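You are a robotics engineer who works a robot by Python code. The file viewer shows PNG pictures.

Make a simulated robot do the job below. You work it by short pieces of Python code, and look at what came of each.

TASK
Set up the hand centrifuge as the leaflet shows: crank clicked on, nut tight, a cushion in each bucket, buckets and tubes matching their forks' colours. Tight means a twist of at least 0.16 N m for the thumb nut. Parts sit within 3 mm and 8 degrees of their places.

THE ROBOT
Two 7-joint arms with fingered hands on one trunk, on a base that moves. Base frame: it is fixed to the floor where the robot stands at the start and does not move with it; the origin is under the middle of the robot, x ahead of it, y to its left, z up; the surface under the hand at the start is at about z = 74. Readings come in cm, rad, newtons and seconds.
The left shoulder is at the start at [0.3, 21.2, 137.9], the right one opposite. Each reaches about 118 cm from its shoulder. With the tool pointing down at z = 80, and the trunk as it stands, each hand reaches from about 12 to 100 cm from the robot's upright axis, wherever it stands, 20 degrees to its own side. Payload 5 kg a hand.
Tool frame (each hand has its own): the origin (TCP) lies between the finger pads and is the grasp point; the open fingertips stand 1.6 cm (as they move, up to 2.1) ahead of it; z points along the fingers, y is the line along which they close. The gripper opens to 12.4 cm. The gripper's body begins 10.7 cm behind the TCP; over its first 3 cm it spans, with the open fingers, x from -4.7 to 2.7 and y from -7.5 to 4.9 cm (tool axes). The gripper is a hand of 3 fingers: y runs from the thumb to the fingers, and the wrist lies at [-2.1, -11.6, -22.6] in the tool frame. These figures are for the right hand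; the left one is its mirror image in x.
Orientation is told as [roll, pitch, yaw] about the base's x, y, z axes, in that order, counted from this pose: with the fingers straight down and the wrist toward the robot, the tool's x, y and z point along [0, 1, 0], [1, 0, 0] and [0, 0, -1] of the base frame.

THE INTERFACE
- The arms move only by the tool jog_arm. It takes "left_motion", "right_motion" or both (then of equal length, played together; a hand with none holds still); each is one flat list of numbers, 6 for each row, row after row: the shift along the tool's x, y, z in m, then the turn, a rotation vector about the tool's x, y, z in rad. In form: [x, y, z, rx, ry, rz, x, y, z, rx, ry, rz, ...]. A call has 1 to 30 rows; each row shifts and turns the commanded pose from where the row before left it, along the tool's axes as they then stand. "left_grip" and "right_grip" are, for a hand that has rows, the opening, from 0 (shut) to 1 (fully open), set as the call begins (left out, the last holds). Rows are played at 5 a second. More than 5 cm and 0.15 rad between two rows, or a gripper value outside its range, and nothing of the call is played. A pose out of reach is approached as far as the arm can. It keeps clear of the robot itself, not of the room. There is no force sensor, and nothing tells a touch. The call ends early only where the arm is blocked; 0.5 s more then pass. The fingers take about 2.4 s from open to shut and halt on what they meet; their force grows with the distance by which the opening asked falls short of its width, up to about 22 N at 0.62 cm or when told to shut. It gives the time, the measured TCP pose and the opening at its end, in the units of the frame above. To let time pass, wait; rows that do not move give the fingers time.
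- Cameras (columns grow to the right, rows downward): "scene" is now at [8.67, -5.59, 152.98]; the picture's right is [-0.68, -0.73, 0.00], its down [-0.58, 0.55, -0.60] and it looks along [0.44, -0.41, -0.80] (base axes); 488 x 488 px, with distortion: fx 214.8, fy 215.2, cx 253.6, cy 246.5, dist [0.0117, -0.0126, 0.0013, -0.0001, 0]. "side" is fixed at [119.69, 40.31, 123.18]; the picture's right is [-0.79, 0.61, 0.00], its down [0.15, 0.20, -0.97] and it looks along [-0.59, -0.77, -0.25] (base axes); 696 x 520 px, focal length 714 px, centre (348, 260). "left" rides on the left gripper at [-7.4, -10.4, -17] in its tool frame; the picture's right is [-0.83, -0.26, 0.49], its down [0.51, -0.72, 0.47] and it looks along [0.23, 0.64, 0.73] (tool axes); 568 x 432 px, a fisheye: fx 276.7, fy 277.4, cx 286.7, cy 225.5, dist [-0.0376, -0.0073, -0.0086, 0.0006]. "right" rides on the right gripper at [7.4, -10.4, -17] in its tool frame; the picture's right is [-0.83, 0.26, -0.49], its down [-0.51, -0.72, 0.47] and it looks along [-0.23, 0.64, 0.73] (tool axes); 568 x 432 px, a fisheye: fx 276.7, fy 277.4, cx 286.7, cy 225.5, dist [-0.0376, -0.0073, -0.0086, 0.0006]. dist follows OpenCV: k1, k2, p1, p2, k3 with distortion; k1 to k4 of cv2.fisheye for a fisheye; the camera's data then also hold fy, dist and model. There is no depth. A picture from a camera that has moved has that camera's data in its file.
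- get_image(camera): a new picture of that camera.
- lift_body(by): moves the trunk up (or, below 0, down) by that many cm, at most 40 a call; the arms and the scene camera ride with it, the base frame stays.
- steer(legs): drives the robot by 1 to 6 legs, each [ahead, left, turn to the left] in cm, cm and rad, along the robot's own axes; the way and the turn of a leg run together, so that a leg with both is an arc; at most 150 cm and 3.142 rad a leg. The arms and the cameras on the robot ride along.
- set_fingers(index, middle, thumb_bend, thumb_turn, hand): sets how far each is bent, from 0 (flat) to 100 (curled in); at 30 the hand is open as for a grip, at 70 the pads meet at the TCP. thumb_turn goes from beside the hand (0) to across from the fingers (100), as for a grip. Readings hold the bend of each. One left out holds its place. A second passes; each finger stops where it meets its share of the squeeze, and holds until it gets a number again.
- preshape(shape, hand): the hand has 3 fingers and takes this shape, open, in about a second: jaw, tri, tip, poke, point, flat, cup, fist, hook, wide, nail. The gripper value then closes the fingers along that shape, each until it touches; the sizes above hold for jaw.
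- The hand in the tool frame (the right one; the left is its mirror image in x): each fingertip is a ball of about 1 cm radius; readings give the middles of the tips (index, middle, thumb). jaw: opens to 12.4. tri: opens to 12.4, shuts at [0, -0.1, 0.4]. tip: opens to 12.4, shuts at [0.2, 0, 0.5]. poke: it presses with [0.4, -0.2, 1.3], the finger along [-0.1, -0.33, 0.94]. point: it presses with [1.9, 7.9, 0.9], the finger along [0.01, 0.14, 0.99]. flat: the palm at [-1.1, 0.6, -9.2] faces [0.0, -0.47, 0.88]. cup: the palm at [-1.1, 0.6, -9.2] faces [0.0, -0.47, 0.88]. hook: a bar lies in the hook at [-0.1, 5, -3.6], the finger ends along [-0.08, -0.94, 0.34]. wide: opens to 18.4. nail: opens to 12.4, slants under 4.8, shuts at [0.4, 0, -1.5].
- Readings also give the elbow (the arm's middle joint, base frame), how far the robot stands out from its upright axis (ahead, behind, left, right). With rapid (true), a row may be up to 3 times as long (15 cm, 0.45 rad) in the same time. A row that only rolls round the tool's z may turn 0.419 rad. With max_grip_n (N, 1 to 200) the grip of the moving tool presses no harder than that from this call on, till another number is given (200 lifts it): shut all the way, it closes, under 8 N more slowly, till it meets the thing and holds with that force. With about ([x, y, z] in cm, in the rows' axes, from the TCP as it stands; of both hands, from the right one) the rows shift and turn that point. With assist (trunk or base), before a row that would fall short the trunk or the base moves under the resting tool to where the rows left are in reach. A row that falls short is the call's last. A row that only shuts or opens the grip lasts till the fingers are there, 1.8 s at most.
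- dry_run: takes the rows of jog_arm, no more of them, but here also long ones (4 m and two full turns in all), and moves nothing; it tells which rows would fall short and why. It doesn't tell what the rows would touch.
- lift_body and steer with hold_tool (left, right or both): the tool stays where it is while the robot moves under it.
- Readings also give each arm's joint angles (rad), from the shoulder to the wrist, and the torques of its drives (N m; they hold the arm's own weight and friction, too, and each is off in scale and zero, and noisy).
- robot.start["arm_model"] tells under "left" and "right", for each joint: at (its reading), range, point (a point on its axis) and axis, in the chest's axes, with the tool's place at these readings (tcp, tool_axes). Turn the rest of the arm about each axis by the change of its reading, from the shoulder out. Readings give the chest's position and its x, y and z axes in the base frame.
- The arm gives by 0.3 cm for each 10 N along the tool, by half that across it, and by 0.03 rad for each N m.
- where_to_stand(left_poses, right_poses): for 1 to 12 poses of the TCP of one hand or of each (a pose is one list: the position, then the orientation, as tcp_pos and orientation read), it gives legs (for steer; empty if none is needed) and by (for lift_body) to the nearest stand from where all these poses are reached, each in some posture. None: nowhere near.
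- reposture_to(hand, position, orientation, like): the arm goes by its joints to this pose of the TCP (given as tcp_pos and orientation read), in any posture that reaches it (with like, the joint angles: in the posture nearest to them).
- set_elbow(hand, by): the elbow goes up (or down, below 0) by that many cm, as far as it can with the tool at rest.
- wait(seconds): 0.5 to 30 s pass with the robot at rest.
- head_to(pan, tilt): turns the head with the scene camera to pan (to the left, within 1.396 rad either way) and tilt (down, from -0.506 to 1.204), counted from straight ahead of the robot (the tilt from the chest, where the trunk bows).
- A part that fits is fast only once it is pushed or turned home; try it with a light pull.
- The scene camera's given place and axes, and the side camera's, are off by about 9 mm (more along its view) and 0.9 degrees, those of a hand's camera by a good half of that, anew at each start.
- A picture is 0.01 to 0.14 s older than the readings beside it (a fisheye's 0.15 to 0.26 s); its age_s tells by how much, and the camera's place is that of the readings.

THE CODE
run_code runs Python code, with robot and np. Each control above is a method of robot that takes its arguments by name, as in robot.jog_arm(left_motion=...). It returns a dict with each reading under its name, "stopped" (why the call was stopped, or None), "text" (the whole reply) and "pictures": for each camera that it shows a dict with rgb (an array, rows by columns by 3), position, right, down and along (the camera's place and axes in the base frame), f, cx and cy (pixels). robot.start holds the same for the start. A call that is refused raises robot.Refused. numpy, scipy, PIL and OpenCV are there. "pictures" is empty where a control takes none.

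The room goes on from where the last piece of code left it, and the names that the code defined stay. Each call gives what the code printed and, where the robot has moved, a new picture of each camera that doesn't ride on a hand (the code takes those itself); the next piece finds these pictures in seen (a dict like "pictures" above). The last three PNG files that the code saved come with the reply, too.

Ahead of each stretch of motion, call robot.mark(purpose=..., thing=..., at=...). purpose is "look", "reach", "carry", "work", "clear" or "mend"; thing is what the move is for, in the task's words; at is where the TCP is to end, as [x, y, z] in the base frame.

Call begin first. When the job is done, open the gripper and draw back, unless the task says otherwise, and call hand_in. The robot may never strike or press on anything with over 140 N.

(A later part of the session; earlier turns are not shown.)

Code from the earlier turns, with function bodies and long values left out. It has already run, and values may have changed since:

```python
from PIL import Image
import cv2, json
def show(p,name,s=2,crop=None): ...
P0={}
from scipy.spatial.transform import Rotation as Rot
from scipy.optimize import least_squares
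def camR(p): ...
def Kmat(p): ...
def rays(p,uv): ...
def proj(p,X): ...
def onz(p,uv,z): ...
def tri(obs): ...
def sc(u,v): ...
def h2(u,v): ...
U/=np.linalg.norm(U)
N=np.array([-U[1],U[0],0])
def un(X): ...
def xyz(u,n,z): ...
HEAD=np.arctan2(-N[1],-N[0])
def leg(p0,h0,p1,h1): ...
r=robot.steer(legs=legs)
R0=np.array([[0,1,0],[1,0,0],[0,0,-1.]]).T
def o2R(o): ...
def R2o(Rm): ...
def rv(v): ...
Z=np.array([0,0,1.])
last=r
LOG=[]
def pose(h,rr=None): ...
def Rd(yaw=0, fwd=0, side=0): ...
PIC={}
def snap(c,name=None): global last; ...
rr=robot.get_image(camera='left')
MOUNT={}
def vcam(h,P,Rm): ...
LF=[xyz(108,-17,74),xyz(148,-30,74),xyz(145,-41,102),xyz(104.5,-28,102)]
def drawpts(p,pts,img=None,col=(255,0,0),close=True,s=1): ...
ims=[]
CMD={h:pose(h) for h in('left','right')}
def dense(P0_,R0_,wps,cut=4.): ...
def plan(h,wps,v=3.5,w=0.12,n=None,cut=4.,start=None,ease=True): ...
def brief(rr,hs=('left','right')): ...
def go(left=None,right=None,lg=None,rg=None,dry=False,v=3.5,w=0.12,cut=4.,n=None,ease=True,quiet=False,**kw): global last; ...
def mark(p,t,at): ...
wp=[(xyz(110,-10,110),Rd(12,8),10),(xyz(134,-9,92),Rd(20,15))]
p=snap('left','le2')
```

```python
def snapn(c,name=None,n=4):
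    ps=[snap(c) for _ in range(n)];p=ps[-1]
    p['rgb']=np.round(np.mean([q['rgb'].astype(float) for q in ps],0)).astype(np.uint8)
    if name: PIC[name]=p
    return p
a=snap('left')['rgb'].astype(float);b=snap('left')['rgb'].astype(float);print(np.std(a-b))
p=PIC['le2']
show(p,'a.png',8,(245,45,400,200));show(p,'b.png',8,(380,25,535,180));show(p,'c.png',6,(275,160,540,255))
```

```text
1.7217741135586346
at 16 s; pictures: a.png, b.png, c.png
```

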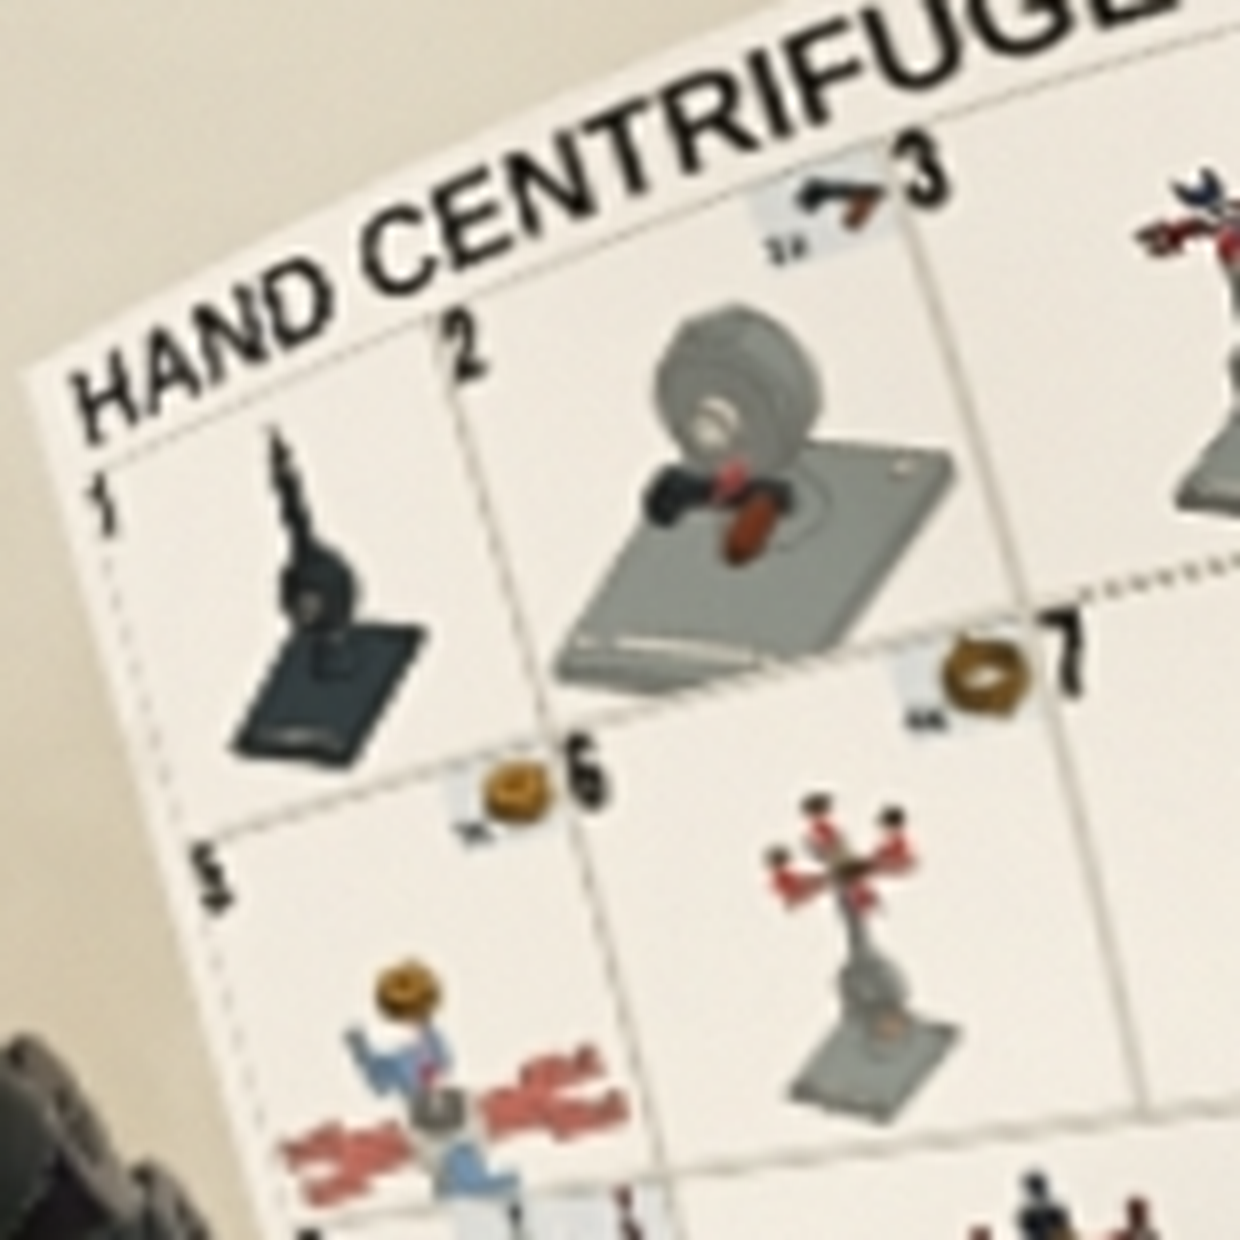

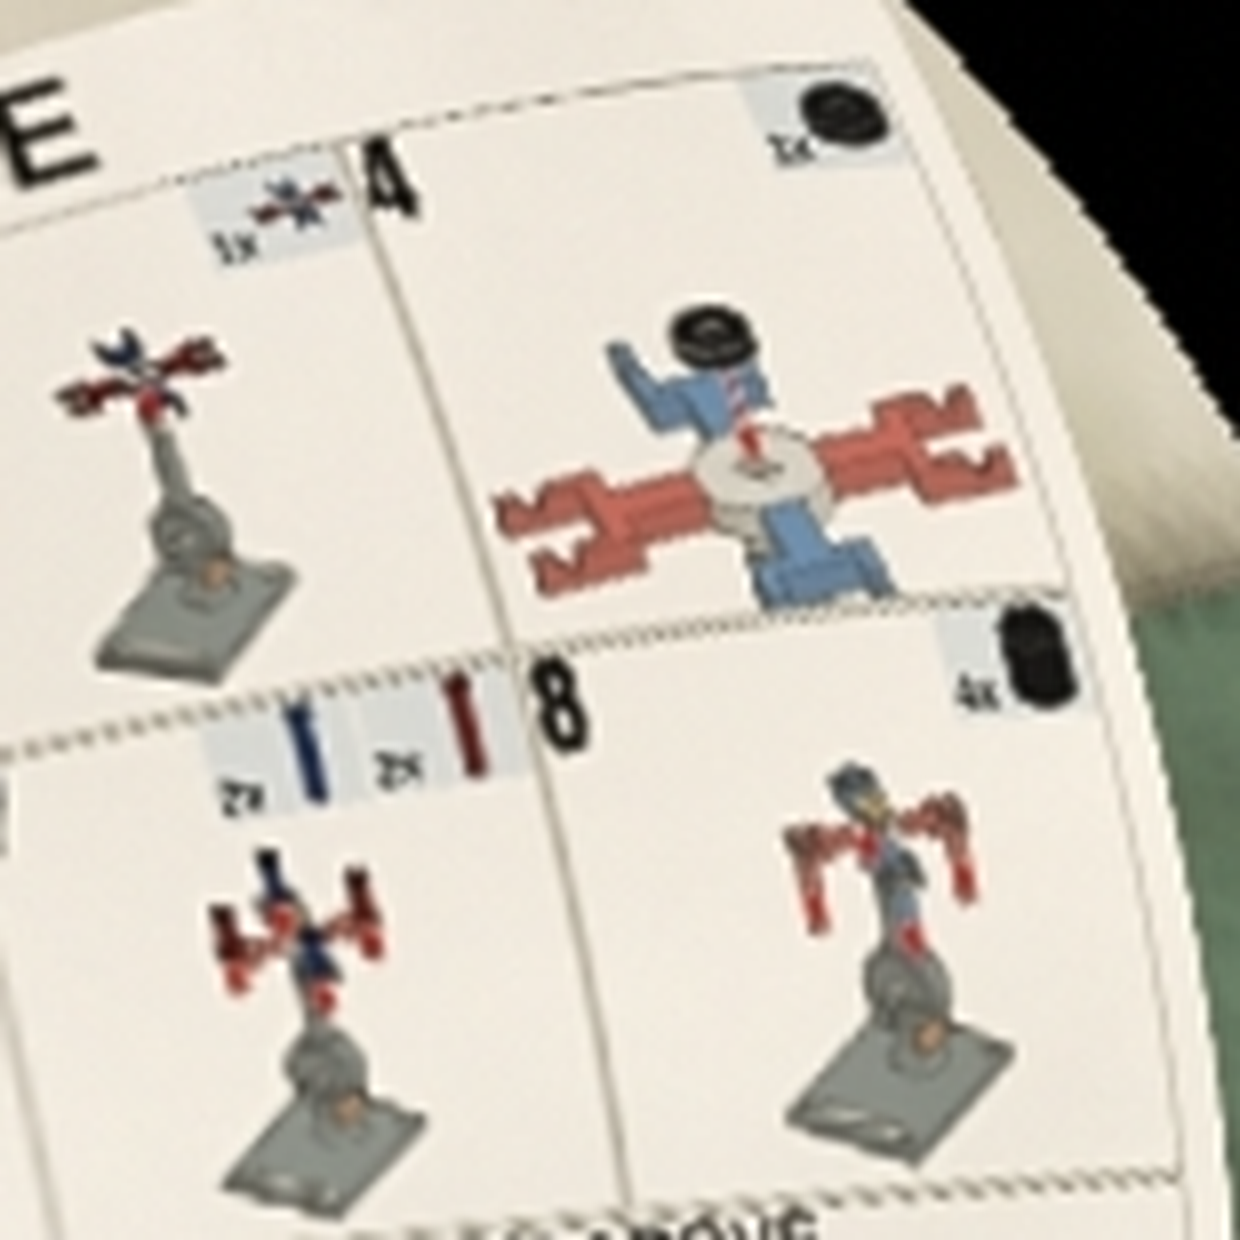

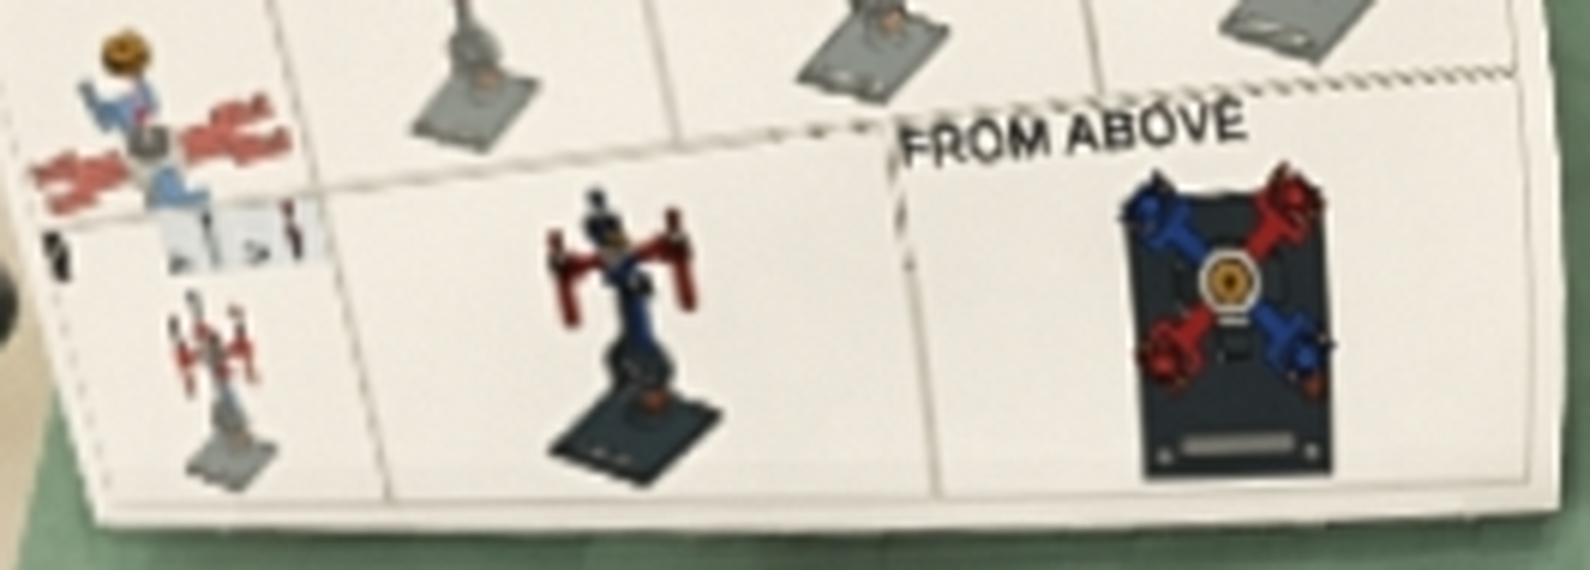

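```python
import time,os; print(os.cpu_count())
from PIL import ImageDraw
def crop(p,c,rad,s=8,grid=True,over=None,gamma=1.):
    a=p['rgb'];rx,ry=(rad,rad) if np.isscalar(rad) else rad
    x0,y0=int(round(c[0]))-rx,int(round(c[1]))-ry
    im=Image.fromarray(a).crop((x0,y0,x0+2*rx,y0+2*ry)).resize((2*rx*s,2*ry*s),Image.BICUBIC)
    if gamma!=1: im=im.point(lambda v:int(255*(v/255)**gamma))
    d=ImageDraw.Draw(im)
    f=lambda q:((q[0]-x0+.5)*s-.5,(q[1]-y0+.5)*s-.5)
    if grid:
        st=10 if s>=5 else 20
        for x in range((x0//st+1)*st,x0+2*rx,st): X=f((x,0))[0];d.line([X,0,X,8],fill=(255,0,255));d.text((X-8,9),str(x),fill=(255,0,255))
        for y in range((y0//st+1)*st,y0+2*ry,st): Y=f((0,y))[1];d.line([0,Y,8,Y],fill=(255,0,255));d.text((10,Y-5),str(y),fill=(255,0,255))
    for o in over or []:
        q,col=o[0],o[1];q=np.array(q).reshape(-1,2)
        if len(o)>2 and o[2]=='l': d.line([f(x) for x in q],fill=col)
        else:
            for x in q: X,Y=f(x);d.ellipse([X-1.2,Y-1.2,X+1.2,Y+1.2],fill=col)
    return im
def sheet(ims,name,cols=3):
    w=max(i.width for i in ims);h=max(i.height for i in ims);n=len(ims);cols=min(cols,n)
    o=Image.new('RGB',(w*cols,h*((n+cols-1)//cols)))
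    for k,i in enumerate(ims): o.paste(i,((k%cols)*w,(k//cols)*h))
    o.save(name)
# arm model
AM=robot.start['arm_model']
def fkc(h,q,full=False):
    m=AM[h];Rm=np.eye(3);t=np.zeros(3);pts=[];axs=[]
    for i in range(7):
        a=np.array(m['axis'][i]);a/=np.linalg.norm(a);p=np.array(m['point'][i]);pts.append(Rm@p+t);axs.append(Rm@a)
        Ri=rv(a*(q[i]-m['at'][i]));t=t+Rm@(p-Ri@p);Rm=Rm@Ri
    T=Rot.from_matrix(np.array(m['tool_axes']).T).as_matrix()
    return (Rm@np.array(m['tcp'])+t,Rm@T,np.array(pts),np.array(axs))
def chest(rr=None):
    rr=rr or last;return np.array(rr['chest position']),Rot.from_matrix(np.array(rr['chest axes']).T).as_matrix()
def fk(h,q,rr=None):
    c,C=chest(rr);P,Rm,pts,ax=fkc(h,q);return c+C@P,C@Rm,pts@C.T+c,ax@C.T
def ik(h,P,Rm,q0,wq=0.3):
    lo,hi=np.array(AM[h]['range']).T;q0=np.clip(q0,lo+.06,hi-.06)
    def f(q):
        a,b,_,_=fk(h,q);return np.r_[a-P,30*Rot.from_matrix(b@Rm.T).as_rotvec(),wq*(q-q0)]
    s=least_squares(f,q0,bounds=(lo+.05,hi-.05));return s.x,np.linalg.norm(s.fun[:6])
for rr in (robot.start,r,last):
    for h in('left','right'):
        a,b,_,_=fk(h,rr[h+'_joint angles'],rr);P,Rm=pose(h,rr);print(h,a-P,Rot.from_matrix(b@Rm.T).as_rotvec())
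sheet([crop(PIC['si0'],(450,348),30),crop(PIC['ri0'],(112,318),30),crop(PIC['le1'],(509,312),30),crop(PIC['si0'],(222,385),30,gamma=.7),crop(PIC['le0'],(515,228),30,gamma=.7),crop(PIC['si0'],(213,265),30)],'a.png')
```

```text
2
left [ 0.017  0.027 -0.05 ] [0.001 0.    0.001]
right [-0.061  0.068 -0.1  ] [ 0.    -0.001 -0.001]
left [ 0.062 -0.154 -0.092] [-0.004  0.002  0.003]
right [-0.023  0.081 -0.051] [ 0.001 -0.001  0.002]
left [ 0.003 -0.175 -0.1  ] [ 0.001 -0.     0.001]
right [-0.083 -0.222  0.076] [ 0.002 -0.001  0.002]
at 16 s; pictures: a.png
```

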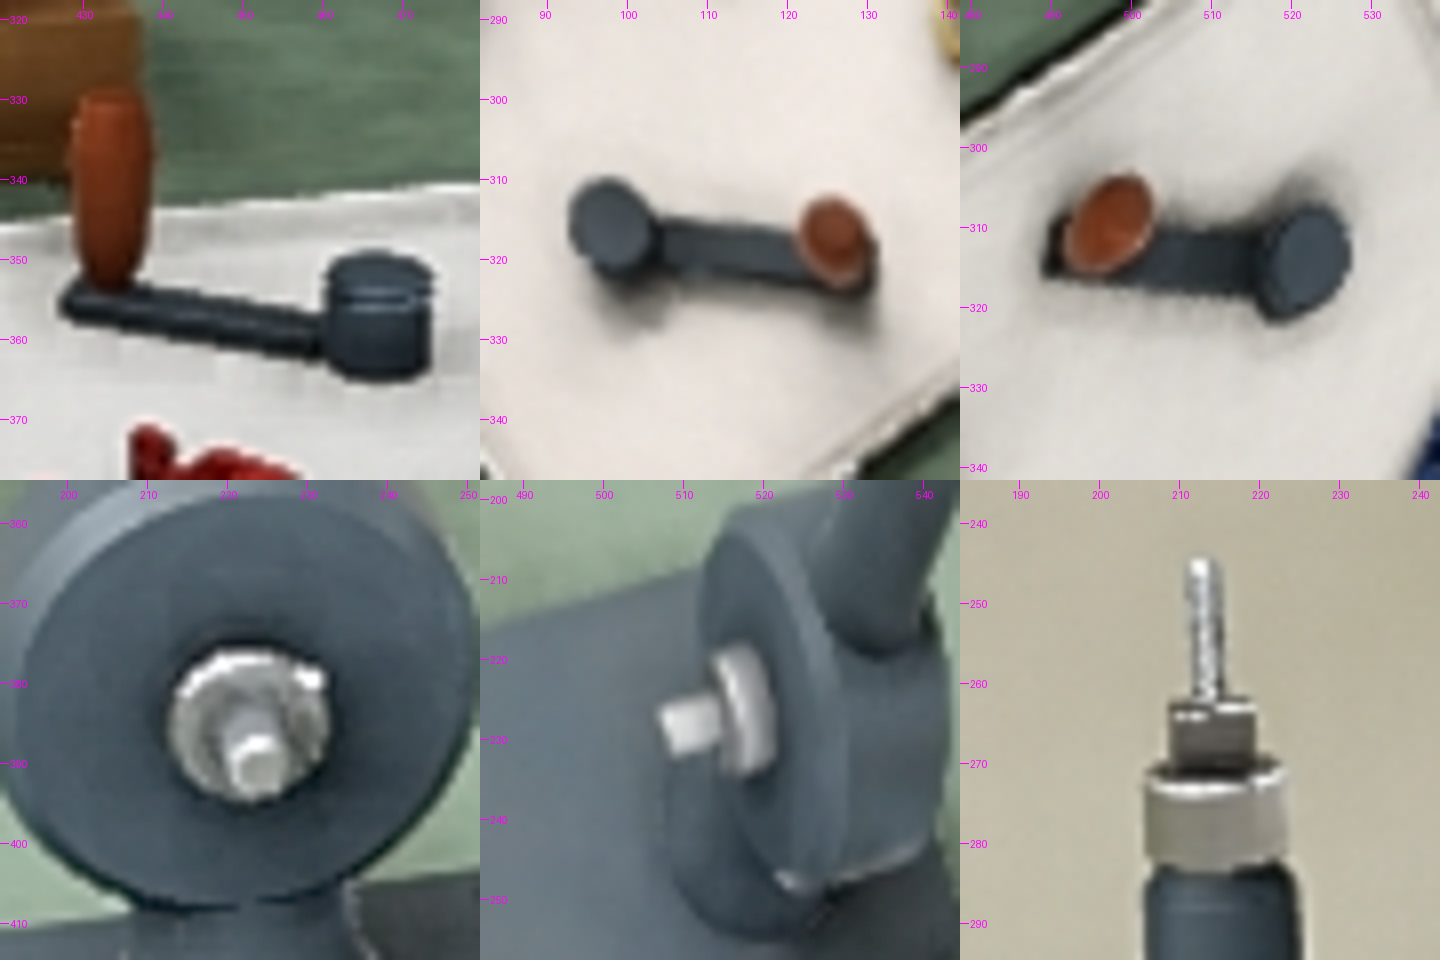

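```python
import shutil;print(shutil.which('gcc'),shutil.which('cc'))
try:
    import numba;print('numba')
except Exception as e: print(e)
hub,e=tri([(PIC['si0'],(467,351.7)),(PIC['ri0'],(97.5,315.5)),(PIC['le1'],(522.5,313))]);print(un(hub),e)
hnd,e=tri([(PIC['si0'],(433.5,329.5)),(PIC['ri0'],(125.3,316.8)),(PIC['le1'],(498.5,307))]);print(un(hnd),e)
d=un(hnd-hub);print(np.degrees(np.arctan2(d[1],d[0])),np.hypot(d[0],d[1]))
Rins=np.array([-U,-Z,-N]).T;print(np.linalg.det(Rins))
yawp=np.degrees(np.arctan2(d[1],d[0]))
Rp=Rd(yawp);print(un(Rp[:,0]))
q=np.array(last['right_joint angles'])
q,e=ik('right',hub,Rp,q);print('pick',q,e,un(fk('right',q)[2][[3,5]]))
Pi=xyz(89,-3,84)
rng=np.random.default_rng(0)
for k in range(10):
    lo,hi=np.array(AM['right']['range']).T
    q2,e=ik('right',Pi,Rins,lo+(hi-lo)*rng.random(7),0.05)
    if e<.1: print(q2,un(fk('right',q2)[2][[3,5]]).ravel())
print(un(chest()[0]))
```

```text
None None
No module named 'numba'
[ 45.336 -24.146  76.889] [array([-3.4,  0.6]), array([-0.3,  1. ]), array([ 2.2, -0. ])]
[ 49.914 -28.202  79.992] [array([-3.1,  0.6]), array([-0. ,  0.4]), array([ 2.7, -0.7])]
-41.53288609610576 6.116362460524858
0.9999999999999999
[ 0.749 -0.663  0.   ]
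pick [ 0.326  0.051  0.113  1.609 -0.339 -1.287  0.614] 0.009258630694030722 [[ 56.606  29.305  91.955]
 [ 51.408 -14.058  99.447]]
[ 1.498 -0.145 -2.516  1.949  0.37  -1.638 -0.51 ] [ 68.377  -3.013 126.178  91.138  19.553  95.581]
[-0.397 -0.351 -0.474  1.949 -0.848 -0.713 -2.719] [77.574 61.678 97.78  91.139 19.552 95.583]
[-0.397 -0.351 -0.474  1.949 -0.848 -0.713 -2.719] [77.574 61.678 97.78  91.139 19.552 95.583]
[-0.212 -0.073 -0.689  1.949 -0.842 -0.982 -2.403] [65.335 55.402 92.065 91.139 19.552 95.583]
[-0.398 -0.351 -0.474  1.949  2.294  0.713  0.422] [77.573 61.68  97.781 91.135 19.553 95.582]
[ 80.685  44.572 138.19 ]
at 16 s; pictures: none, as the robot has not moved
```

```python
def dry(h,wps,nsub=1):
    P,Rm=CMD[h];rows=[]
    for w in wps:
        rows.append(np.r_[Rm.T@(w[0]-P)/100,Rot.from_matrix(Rm.T@w[1]).as_rotvec()]);P,Rm=w[0],w[1]
    t=robot.dry_run(**{h+'_motion':[float(x) for x in np.ravel(rows)]})['text'];print(t);return t
def sweep(h,P,Rm,q0):
    out=[]
    for q2 in np.linspace(-.3,1.5,7):
        lo,hi=np.array(AM[h]['range']).T
        def f(q):
            a,b,_,_=fk(h,q);return np.r_[a-P,30*Rot.from_matrix(b@Rm.T).as_rotvec(),10*(q[1]-q2)]
        s=least_squares(f,q0);q0=s.x;print(s.x,round(s.cost,2),un(fk(h,s.x)[2][3]))
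sweep('right',Pi,Rins,np.array([-0.212,-0.073,-0.689,1.949,-0.842,-0.982,-2.403]))
rvv=Rot.from_matrix(Rins@Rp.T).as_rotvec();print(un(rvv),np.linalg.norm(rvv))
def slerp(A,B,t): return A@rv(Rot.from_matrix(A.T@B).as_rotvec()*t)
Rmid=slerp(Rp,Rins,.5)
print(un(Rmid.T))
dry('right',[(hub+12*Z,Rp),(hub,Rp),(hub+10*Z,Rp),(xyz(66,-8,90),Rmid),(xyz(89,2,84),Rins),(Pi,Rins)])
```

```text
[-0.368 -0.3   -0.509  1.949 -0.856 -0.76  -2.657] 0.0 [75.373 60.952 96.533]
[-0.147  0.    -0.761  1.949 -0.821 -1.06  -2.32 ] 0.0 [62.015 52.643 91.09 ]
[ 0.334  0.3   -1.275  1.949 -0.595 -1.46  -1.841] 0.0 [48.62  31.648 92.536]
[ 0.615  0.359 -1.571  1.963 -0.428 -1.585 -1.589] 3.13 [45.995 20.716 97.473]
[ 0.615  0.381 -1.571  1.98  -0.427 -1.563 -1.589] 14.53 [44.977 20.868 97.744]
[ 0.615  0.404 -1.571  1.996 -0.426 -1.541 -1.59 ] 34.25 [43.955 21.028 98.042]
[ 0.615  0.426 -1.571  2.012 -0.425 -1.518 -1.59 ] 62.3 [42.928 21.195 98.366]
[-0.682 -1.799 -1.799] 2.6347626425059856
[[-0.301 -0.794  0.529]
 [-0.794 -0.099 -0.6  ]
 [ 0.529 -0.6   -0.6  ]]
right hand would fall short: row 5, 6 (row 5: the arm would meet the robot's body; short by 13.1 cm and 0.681 rad; another posture of the arm reaches the last pose; with assist the robot looks for a place from which the rows are in reach)
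right fingertips at the last pose, as now bent (base frame): [[80.9, -35.0, 76.9], [83.2, -36.0, 76.8], [81.8, -35.1, 91.2]]
at 16 s; pictures: scene, side
```

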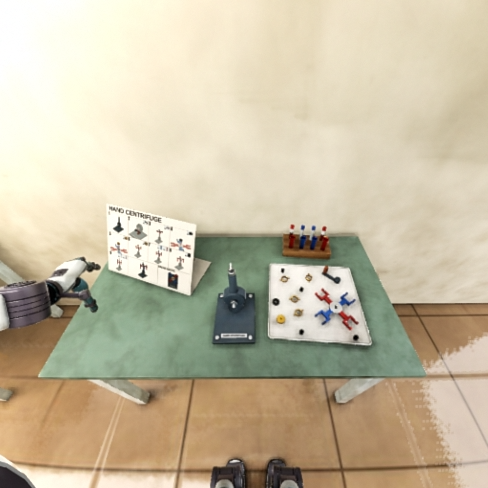

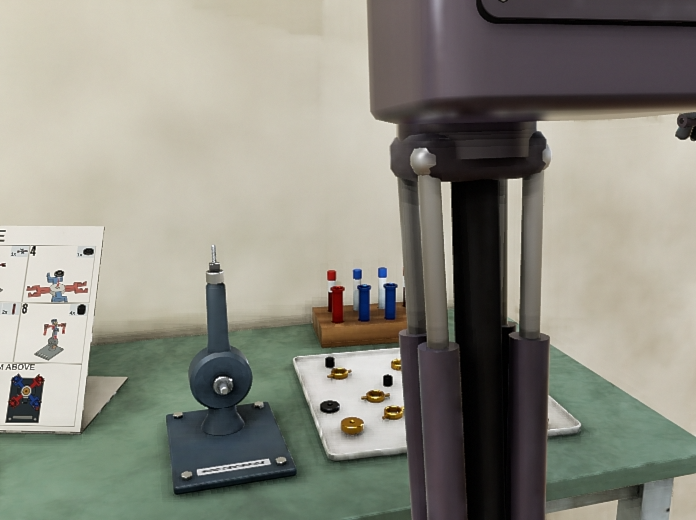

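```python
def tryp(phi,mid,end,pre=None):
    Rp_=Rp@rv([0,0,np.radians(phi)]);Ri_=Rins@rv([0,0,np.radians(phi)])
    print('--',phi,mid,end)
    dry('right',[(hub+12*Z,Rp_),(hub,Rp_),(hub+10*Z,Rp_),(xyz(*mid),slerp(Rp_,Ri_,.5)),(xyz(*end),Ri_),(xyz(89,2,84),Ri_),(Pi,Ri_)])
tryp(0,(50,-20,90),(62,-8,90))
tryp(0,(55,-25,92),(72,-15,92))
tryp(35,(60,-15,90),(80,0,88))
tryp(-35,(60,-15,90),(80,0,88))
print(robot.where_to_stand(right_poses=[[float(x) for x in np.r_[xyz(89,2,84),R2o(Rins)]],[float(x) for x in np.r_[hub,R2o(Rp)]]])['text'])
```

```text
-- 0 (50, -20, 90) (62, -8, 90)
right hand would fall short: row 5, 6, 7 (row 5: the arm would meet the robot's body; short by 3.2 cm and 0.244 rad; another posture of the arm reaches the last pose; with assist the robot looks for a place from which the rows are in reach)
right fingertips at the last pose, as now bent (base frame): [[80.9, -35.0, 76.9], [83.2, -36.0, 76.8], [81.8, -35.1, 91.2]]
-- 0 (55, -25, 92) (72, -15, 92)
right hand would fall short: row 5, 6, 7 (row 5: the arm would meet the robot's body; short by 5.1 cm and 0.349 rad; another posture of the arm reaches the last pose; with assist the robot looks for a place from which the rows are in reach)
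right fingertips at the last pose, as now bent (base frame): [[80.9, -35.0, 76.9], [83.2, -36.0, 76.8], [81.8, -35.1, 91.2]]
-- 35 (60, -15, 90) (80, 0, 88)
right hand would fall short: row 5, 6, 7 (row 5: the arm would meet the robot's body; short by 11.7 cm and 0.628 rad; another posture of the arm reaches the last pose; with assist the robot looks for a place from which the rows are in reach)
right fingertips at the last pose, as now bent (base frame): [[84.8, -36.5, 77.7], [86.8, -37.4, 79.0], [77.9, -33.6, 89.9]]
-- -35 (60, -15, 90) (80, 0, 88)
right hand would fall short: row 5, 6, 7 (row 5: the arm would meet the robot's body; short by 12.9 cm and 0.681 rad; another posture of the arm reaches the last pose; with assist the robot looks for a place from which the rows are in reach)
right fingertips at the last pose, as now bent (base frame): [[77.2, -33.6, 78.7], [79.1, -34.4, 77.2], [85.6, -36.6, 89.9]]
solution.py:74: UserWarning: Gimbal lock detected. Setting third angle to zero since it is not possible to uniquely determine all angles.
legs: []
by: 0.0
at 16 s; pictures: scene, side
```

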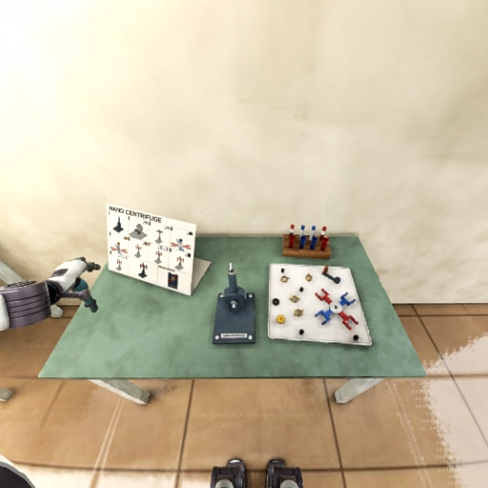

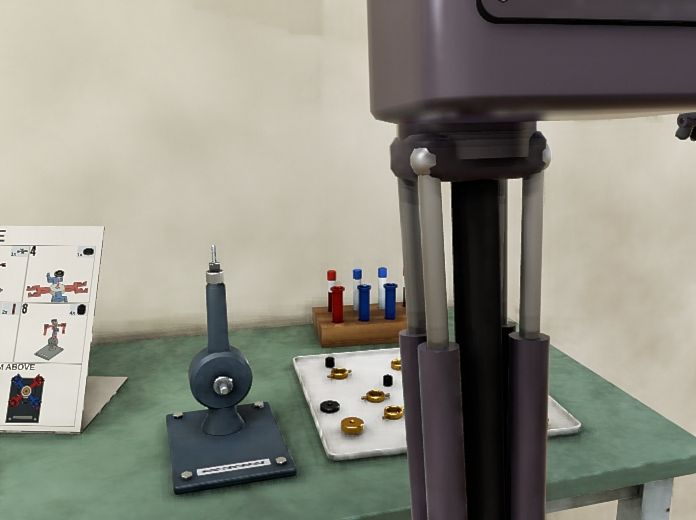

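```python
def longway(A,B,t):
    v=Rot.from_matrix(A.T@B).as_rotvec();a=np.linalg.norm(v);return A@rv(v/a*(a-2*np.pi)*t)
for phi in (0,35,-35):
    Rp_=Rp@rv([0,0,np.radians(phi)]);Ri_=Rins@rv([0,0,np.radians(phi)])
    print(phi,un(Ri_[:,1]))
    dry('right',[(hub+12*Z,Rp_),(hub,Rp_),(hub+10*Z,Rp_),(xyz(55,-15,90),longway(Rp_,Ri_,.25)),(xyz(65,-8,90),longway(Rp_,Ri_,.5)),(xyz(75,0,90),longway(Rp_,Ri_,.75)),(xyz(89,2,84),Ri_),(Pi,Ri_)])
    Rs=np.array([-Z,U,-N]).T
    dry('right',[(hub+12*Z,Rp_),(hub,Rp_),(hub+10*Z,Rp_),(xyz(60,-12,90),Rd(60,0,-20)),(xyz(75,0,90),Rs),(xyz(89,2,84),Ri_),(Pi,Ri_)])
```

```text
0 [ 0.  0. -1.]
every row is in reach
right fingertips at the last pose, as now bent (base frame): [[80.9, -35.0, 76.9], [83.2, -36.0, 76.8], [81.8, -35.1, 91.2]]
every row is in reach
right fingertips at the last pose, as now bent (base frame): [[80.9, -35.0, 76.9], [83.2, -36.0, 76.8], [81.8, -35.1, 91.2]]
35 [ 0.574 -0.    -0.819]
every row is in reach
right fingertips at the last pose, as now bent (base frame): [[84.8, -36.5, 77.7], [86.8, -37.4, 79.1], [77.9, -33.6, 89.9]]
every row is in reach
right fingertips at the last pose, as now bent (base frame): [[84.8, -36.5, 77.7], [86.7, -37.4, 79.0], [77.9, -33.6, 89.9]]
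-35 [-0.574  0.    -0.819]
every row is in reach
right fingertips at the last pose, as now bent (base frame): [[77.2, -33.6, 78.7], [79.1, -34.4, 77.2], [85.6, -36.6, 89.9]]
every row is in reach
right fingertips at the last pose, as now bent (base frame): [[77.2, -33.6, 78.7], [79.1, -34.4, 77.2], [85.6, -36.6, 89.9]]
at 16 s; pictures: scene, side
```

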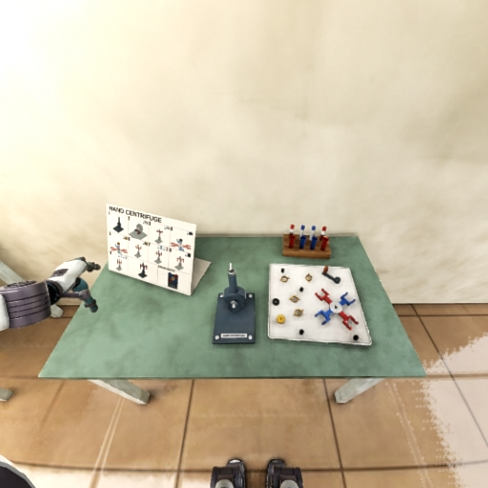

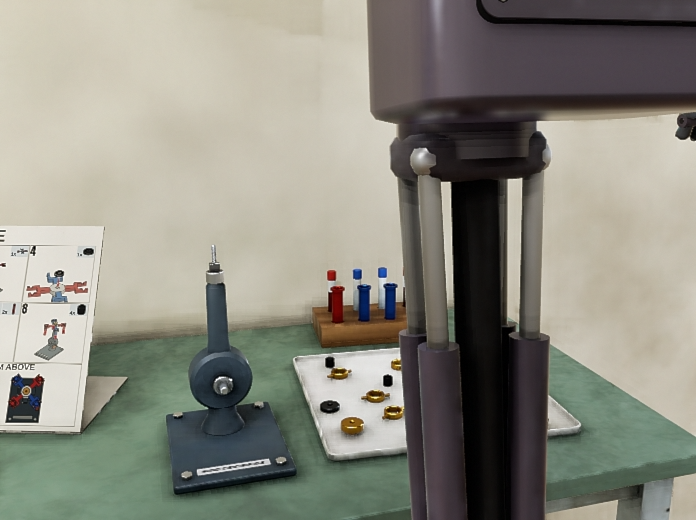

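```python
def circ(c,r,ax=Z,n=16):
    ax=np.array(ax,float);a=np.cross(ax,[0.3,0.5,0.81]);a/=np.linalg.norm(a);b=np.cross(ax,a)
    return [np.array(c)+r*(np.cos(t)*a+np.sin(t)*b) for t in np.linspace(0,2*np.pi,n,endpoint=False)]
TR=[xyz(77,-.6,75.5),xyz(74.6,-34.7,75.5),xyz(38.4,-32.5,75.5),xyz(40.9,2,75.5)]
def prev(h,P,Rm,extra=[]):
    p=vcam(h,P,Rm);p['rgb']=PIC['le2' if h=='left' else 'ri1']['rgb'];im=drawpts(p,TR)
    for o in [circ(xyz(89,-9,84),3.8,N),[xyz(89,-11.6,76),xyz(89,-11.6,101.7)],[xyz(89,-9,84),xyz(89,-6,84)],circ(hub,1.1),circ(xyz(89,-11.6,98.5),7.5)]+extra: drawpts(p,o,im,(0,0,255))
    return Image.fromarray(im)
sheet([prev('left',xyz(116,-7,90),Rd(-20,8)),prev('left',xyz(104,-8,83),Rd(-15,0)),prev('left',xyz(105,-7,85),Rd(-30,5)),prev('right',xyz(38,-14,98),Rd(-15)),prev('right',xyz(44,-22,89),Rd(-36)),prev('right',xyz(45.3,-24,81),Rd(-41.5))],'a.png')
```

```text
at 16 s; pictures: a.png
```

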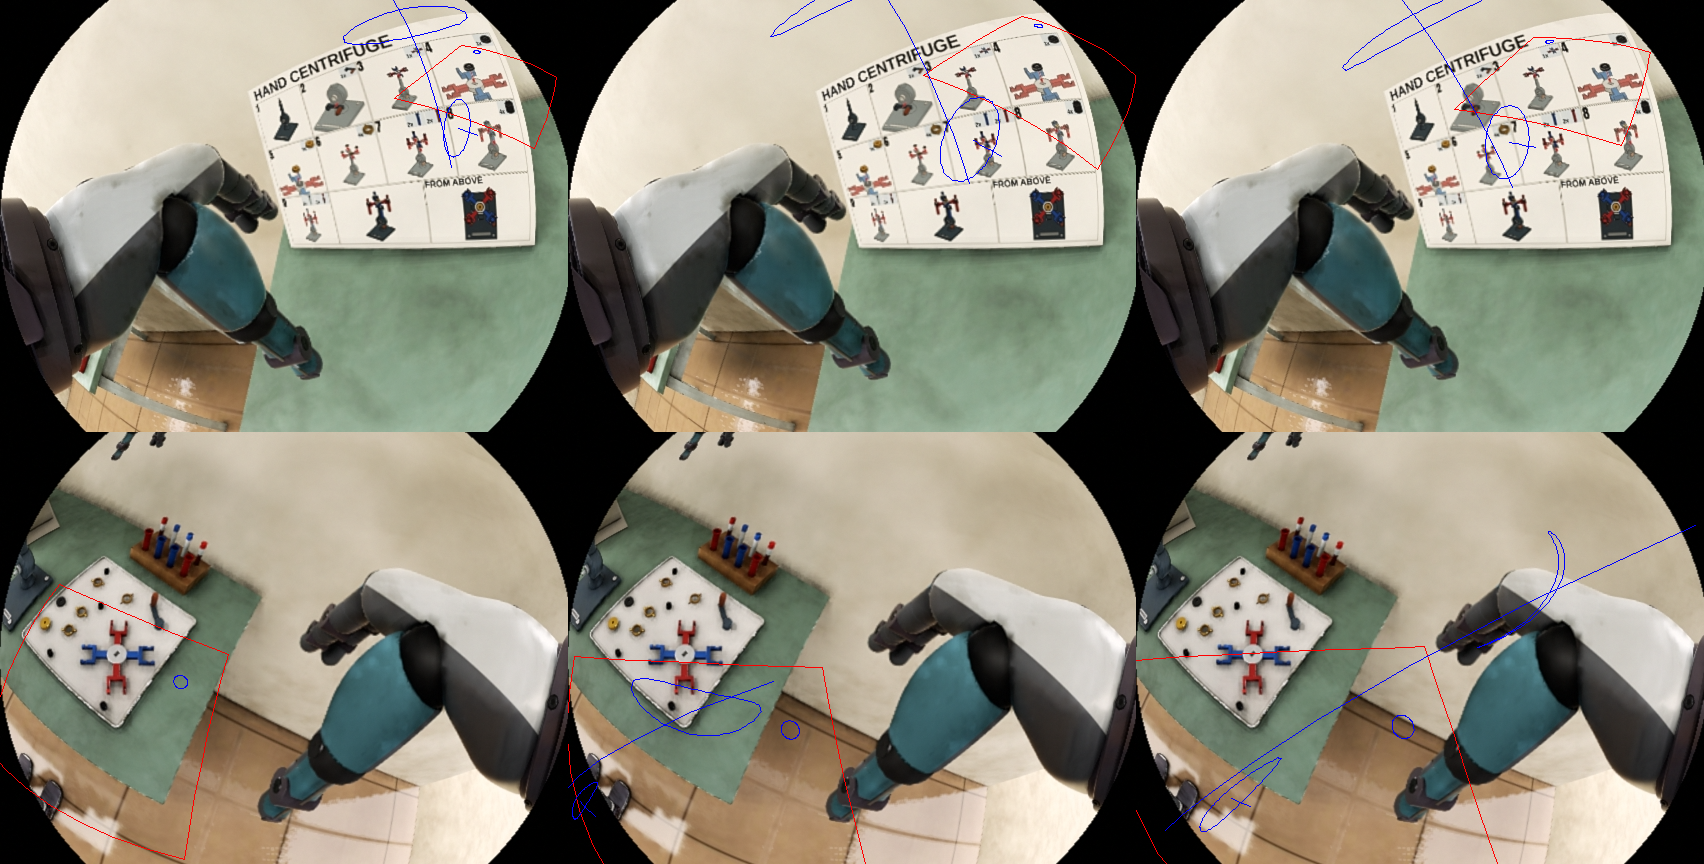

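```python
def snapall(k,cs=('left','right','side','scene')):
    for c in cs: snap(c,c[:2]+str(k))
mark('reach','crank',xyz(44.5,-23,84))
go(left=[(xyz(117,-7,93),Rd(-12,15))],right=[(xyz(39,-12,96),Rd(-10))],lg=0.3,rg=0.42)
snapall(3)
go(left=[(xyz(104.5,-8,83.5),Rd(-15,0))],right=[(xyz(44.8,-23.5,84),Rd(-41.5))])
snapall(4)
sheet([Image.fromarray(PIC[k]['rgb']).resize((852,648),Image.LANCZOS) for k in('le3','ri3','le4','ri4')],'a.png',2)
print(last['right_fingertips'])
```

```text
t=18.9 stopped=None
 left un=[117.15  -7.02  92.93] err=[ 0.15 -0.02 -0.07] rerr=[-0.001 -0.003  0.005] w=3.82 bend=[59.0, 58.0, 57.0, 100.0] q=[ 0.12  1.45 -0.61  2.23  0.13 -0.58  1.24] elb=[149.  39. 130.]
 right un=[ 38.95 -12.01  95.98] err=[-0.05 -0.01 -0.02] rerr=[ 0.001 -0.     0.001] w=5.14 bend=[53.0, 53.0, 53.0, 100.0] q=[ 0.14  0.52  0.17  2.12  0.43 -1.53  0.27] elb=[35. 38. 97.] 
t=20.7 stopped=None
 left un=[104.62  -8.05  83.59] err=[ 0.12 -0.05  0.09] rerr=[0.001 0.001 0.005] w=3.94 bend=[58.0, 58.0, 57.0, 100.0] q=[ 0.42  1.04 -0.85  2.1   0.44 -0.96  0.79] elb=[142.  32. 113.]
 right un=[ 44.97 -23.58  83.85] err=[ 0.17 -0.08 -0.15] rerr=[ 0.006 -0.005  0.002] w=5.14 bend=[53.0, 53.0, 53.0, 100.0] q=[ 0.34  0.24 -0.04  1.73 -0.19 -1.48  0.73] elb=[48. 28. 94.] 
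[[0.8, 3.6, 0.53], [-1.53, 3.61, 0.54], [0.02, -3.74, 0.43]]
at 21 s; pictures: scene, side, a.png
```

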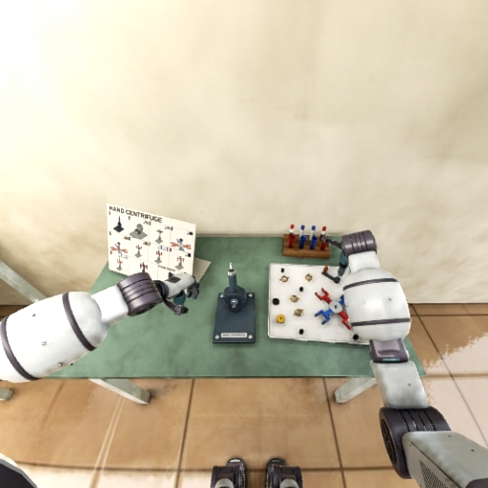

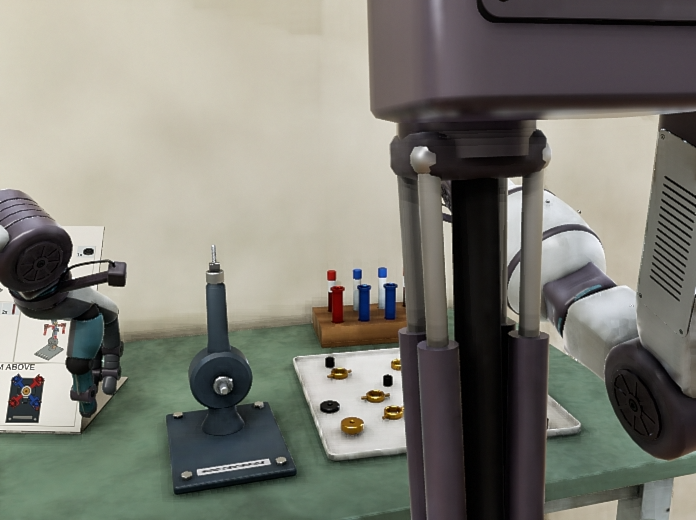

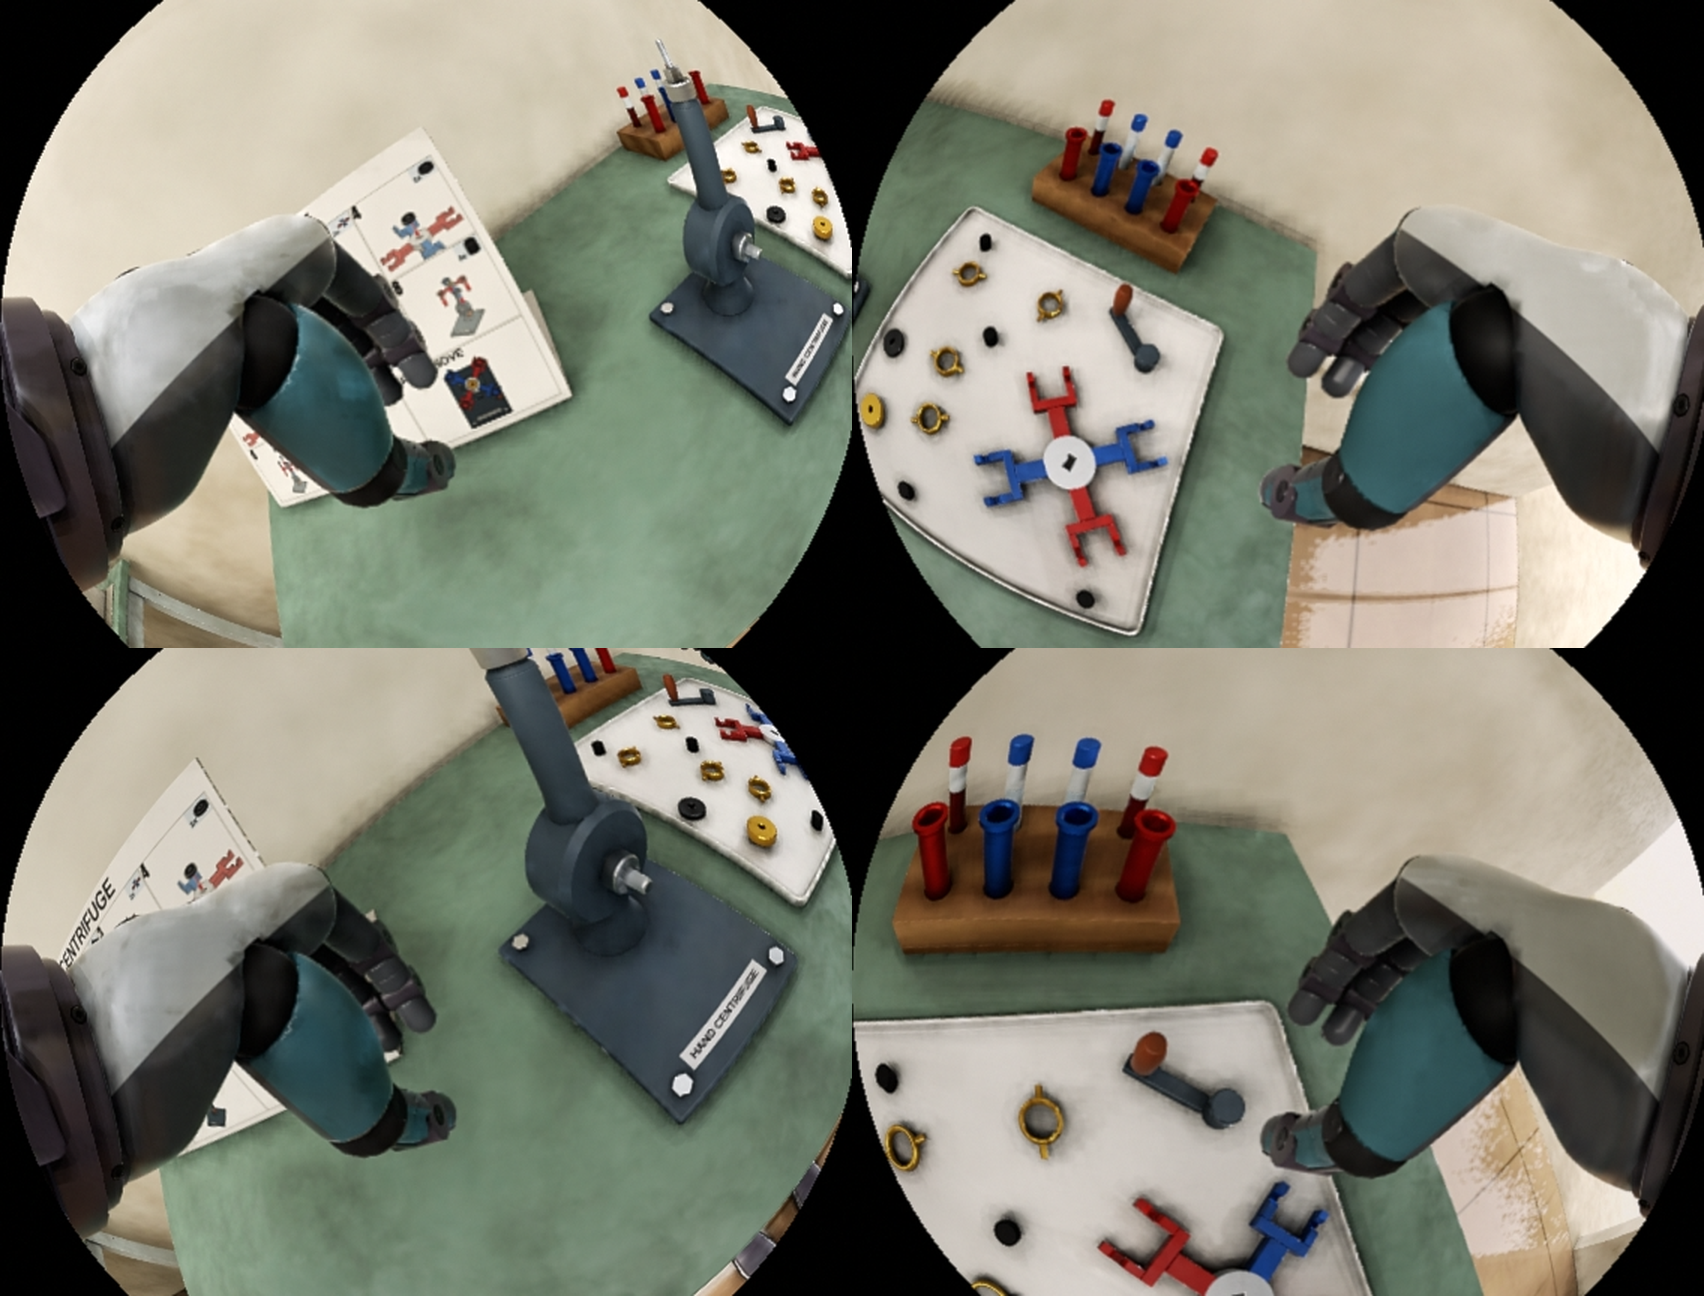

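```python
sheet([crop(PIC['le4'],(420,152),30),crop(PIC['le3'],(450,50),30),crop(PIC['le3'],(497,164),30),crop(PIC['ri4'],(235,300),30,gamma=.8),crop(PIC['ri4'],(126,316),30),crop(PIC['ri4'],(195,388),30)],'a.png')
sheet([crop(PIC['ri4'],(282,378),30),crop(PIC['ri3'],(145,308),30),crop(PIC['ri4'],(150,120),30),crop(PIC['le4'],(490,115),30),crop(PIC['ri3'],(30,262),30),crop(PIC['ri4'],(197,95),30)],'b.png')
```

```text
at 21 s; pictures: a.png, b.png
```

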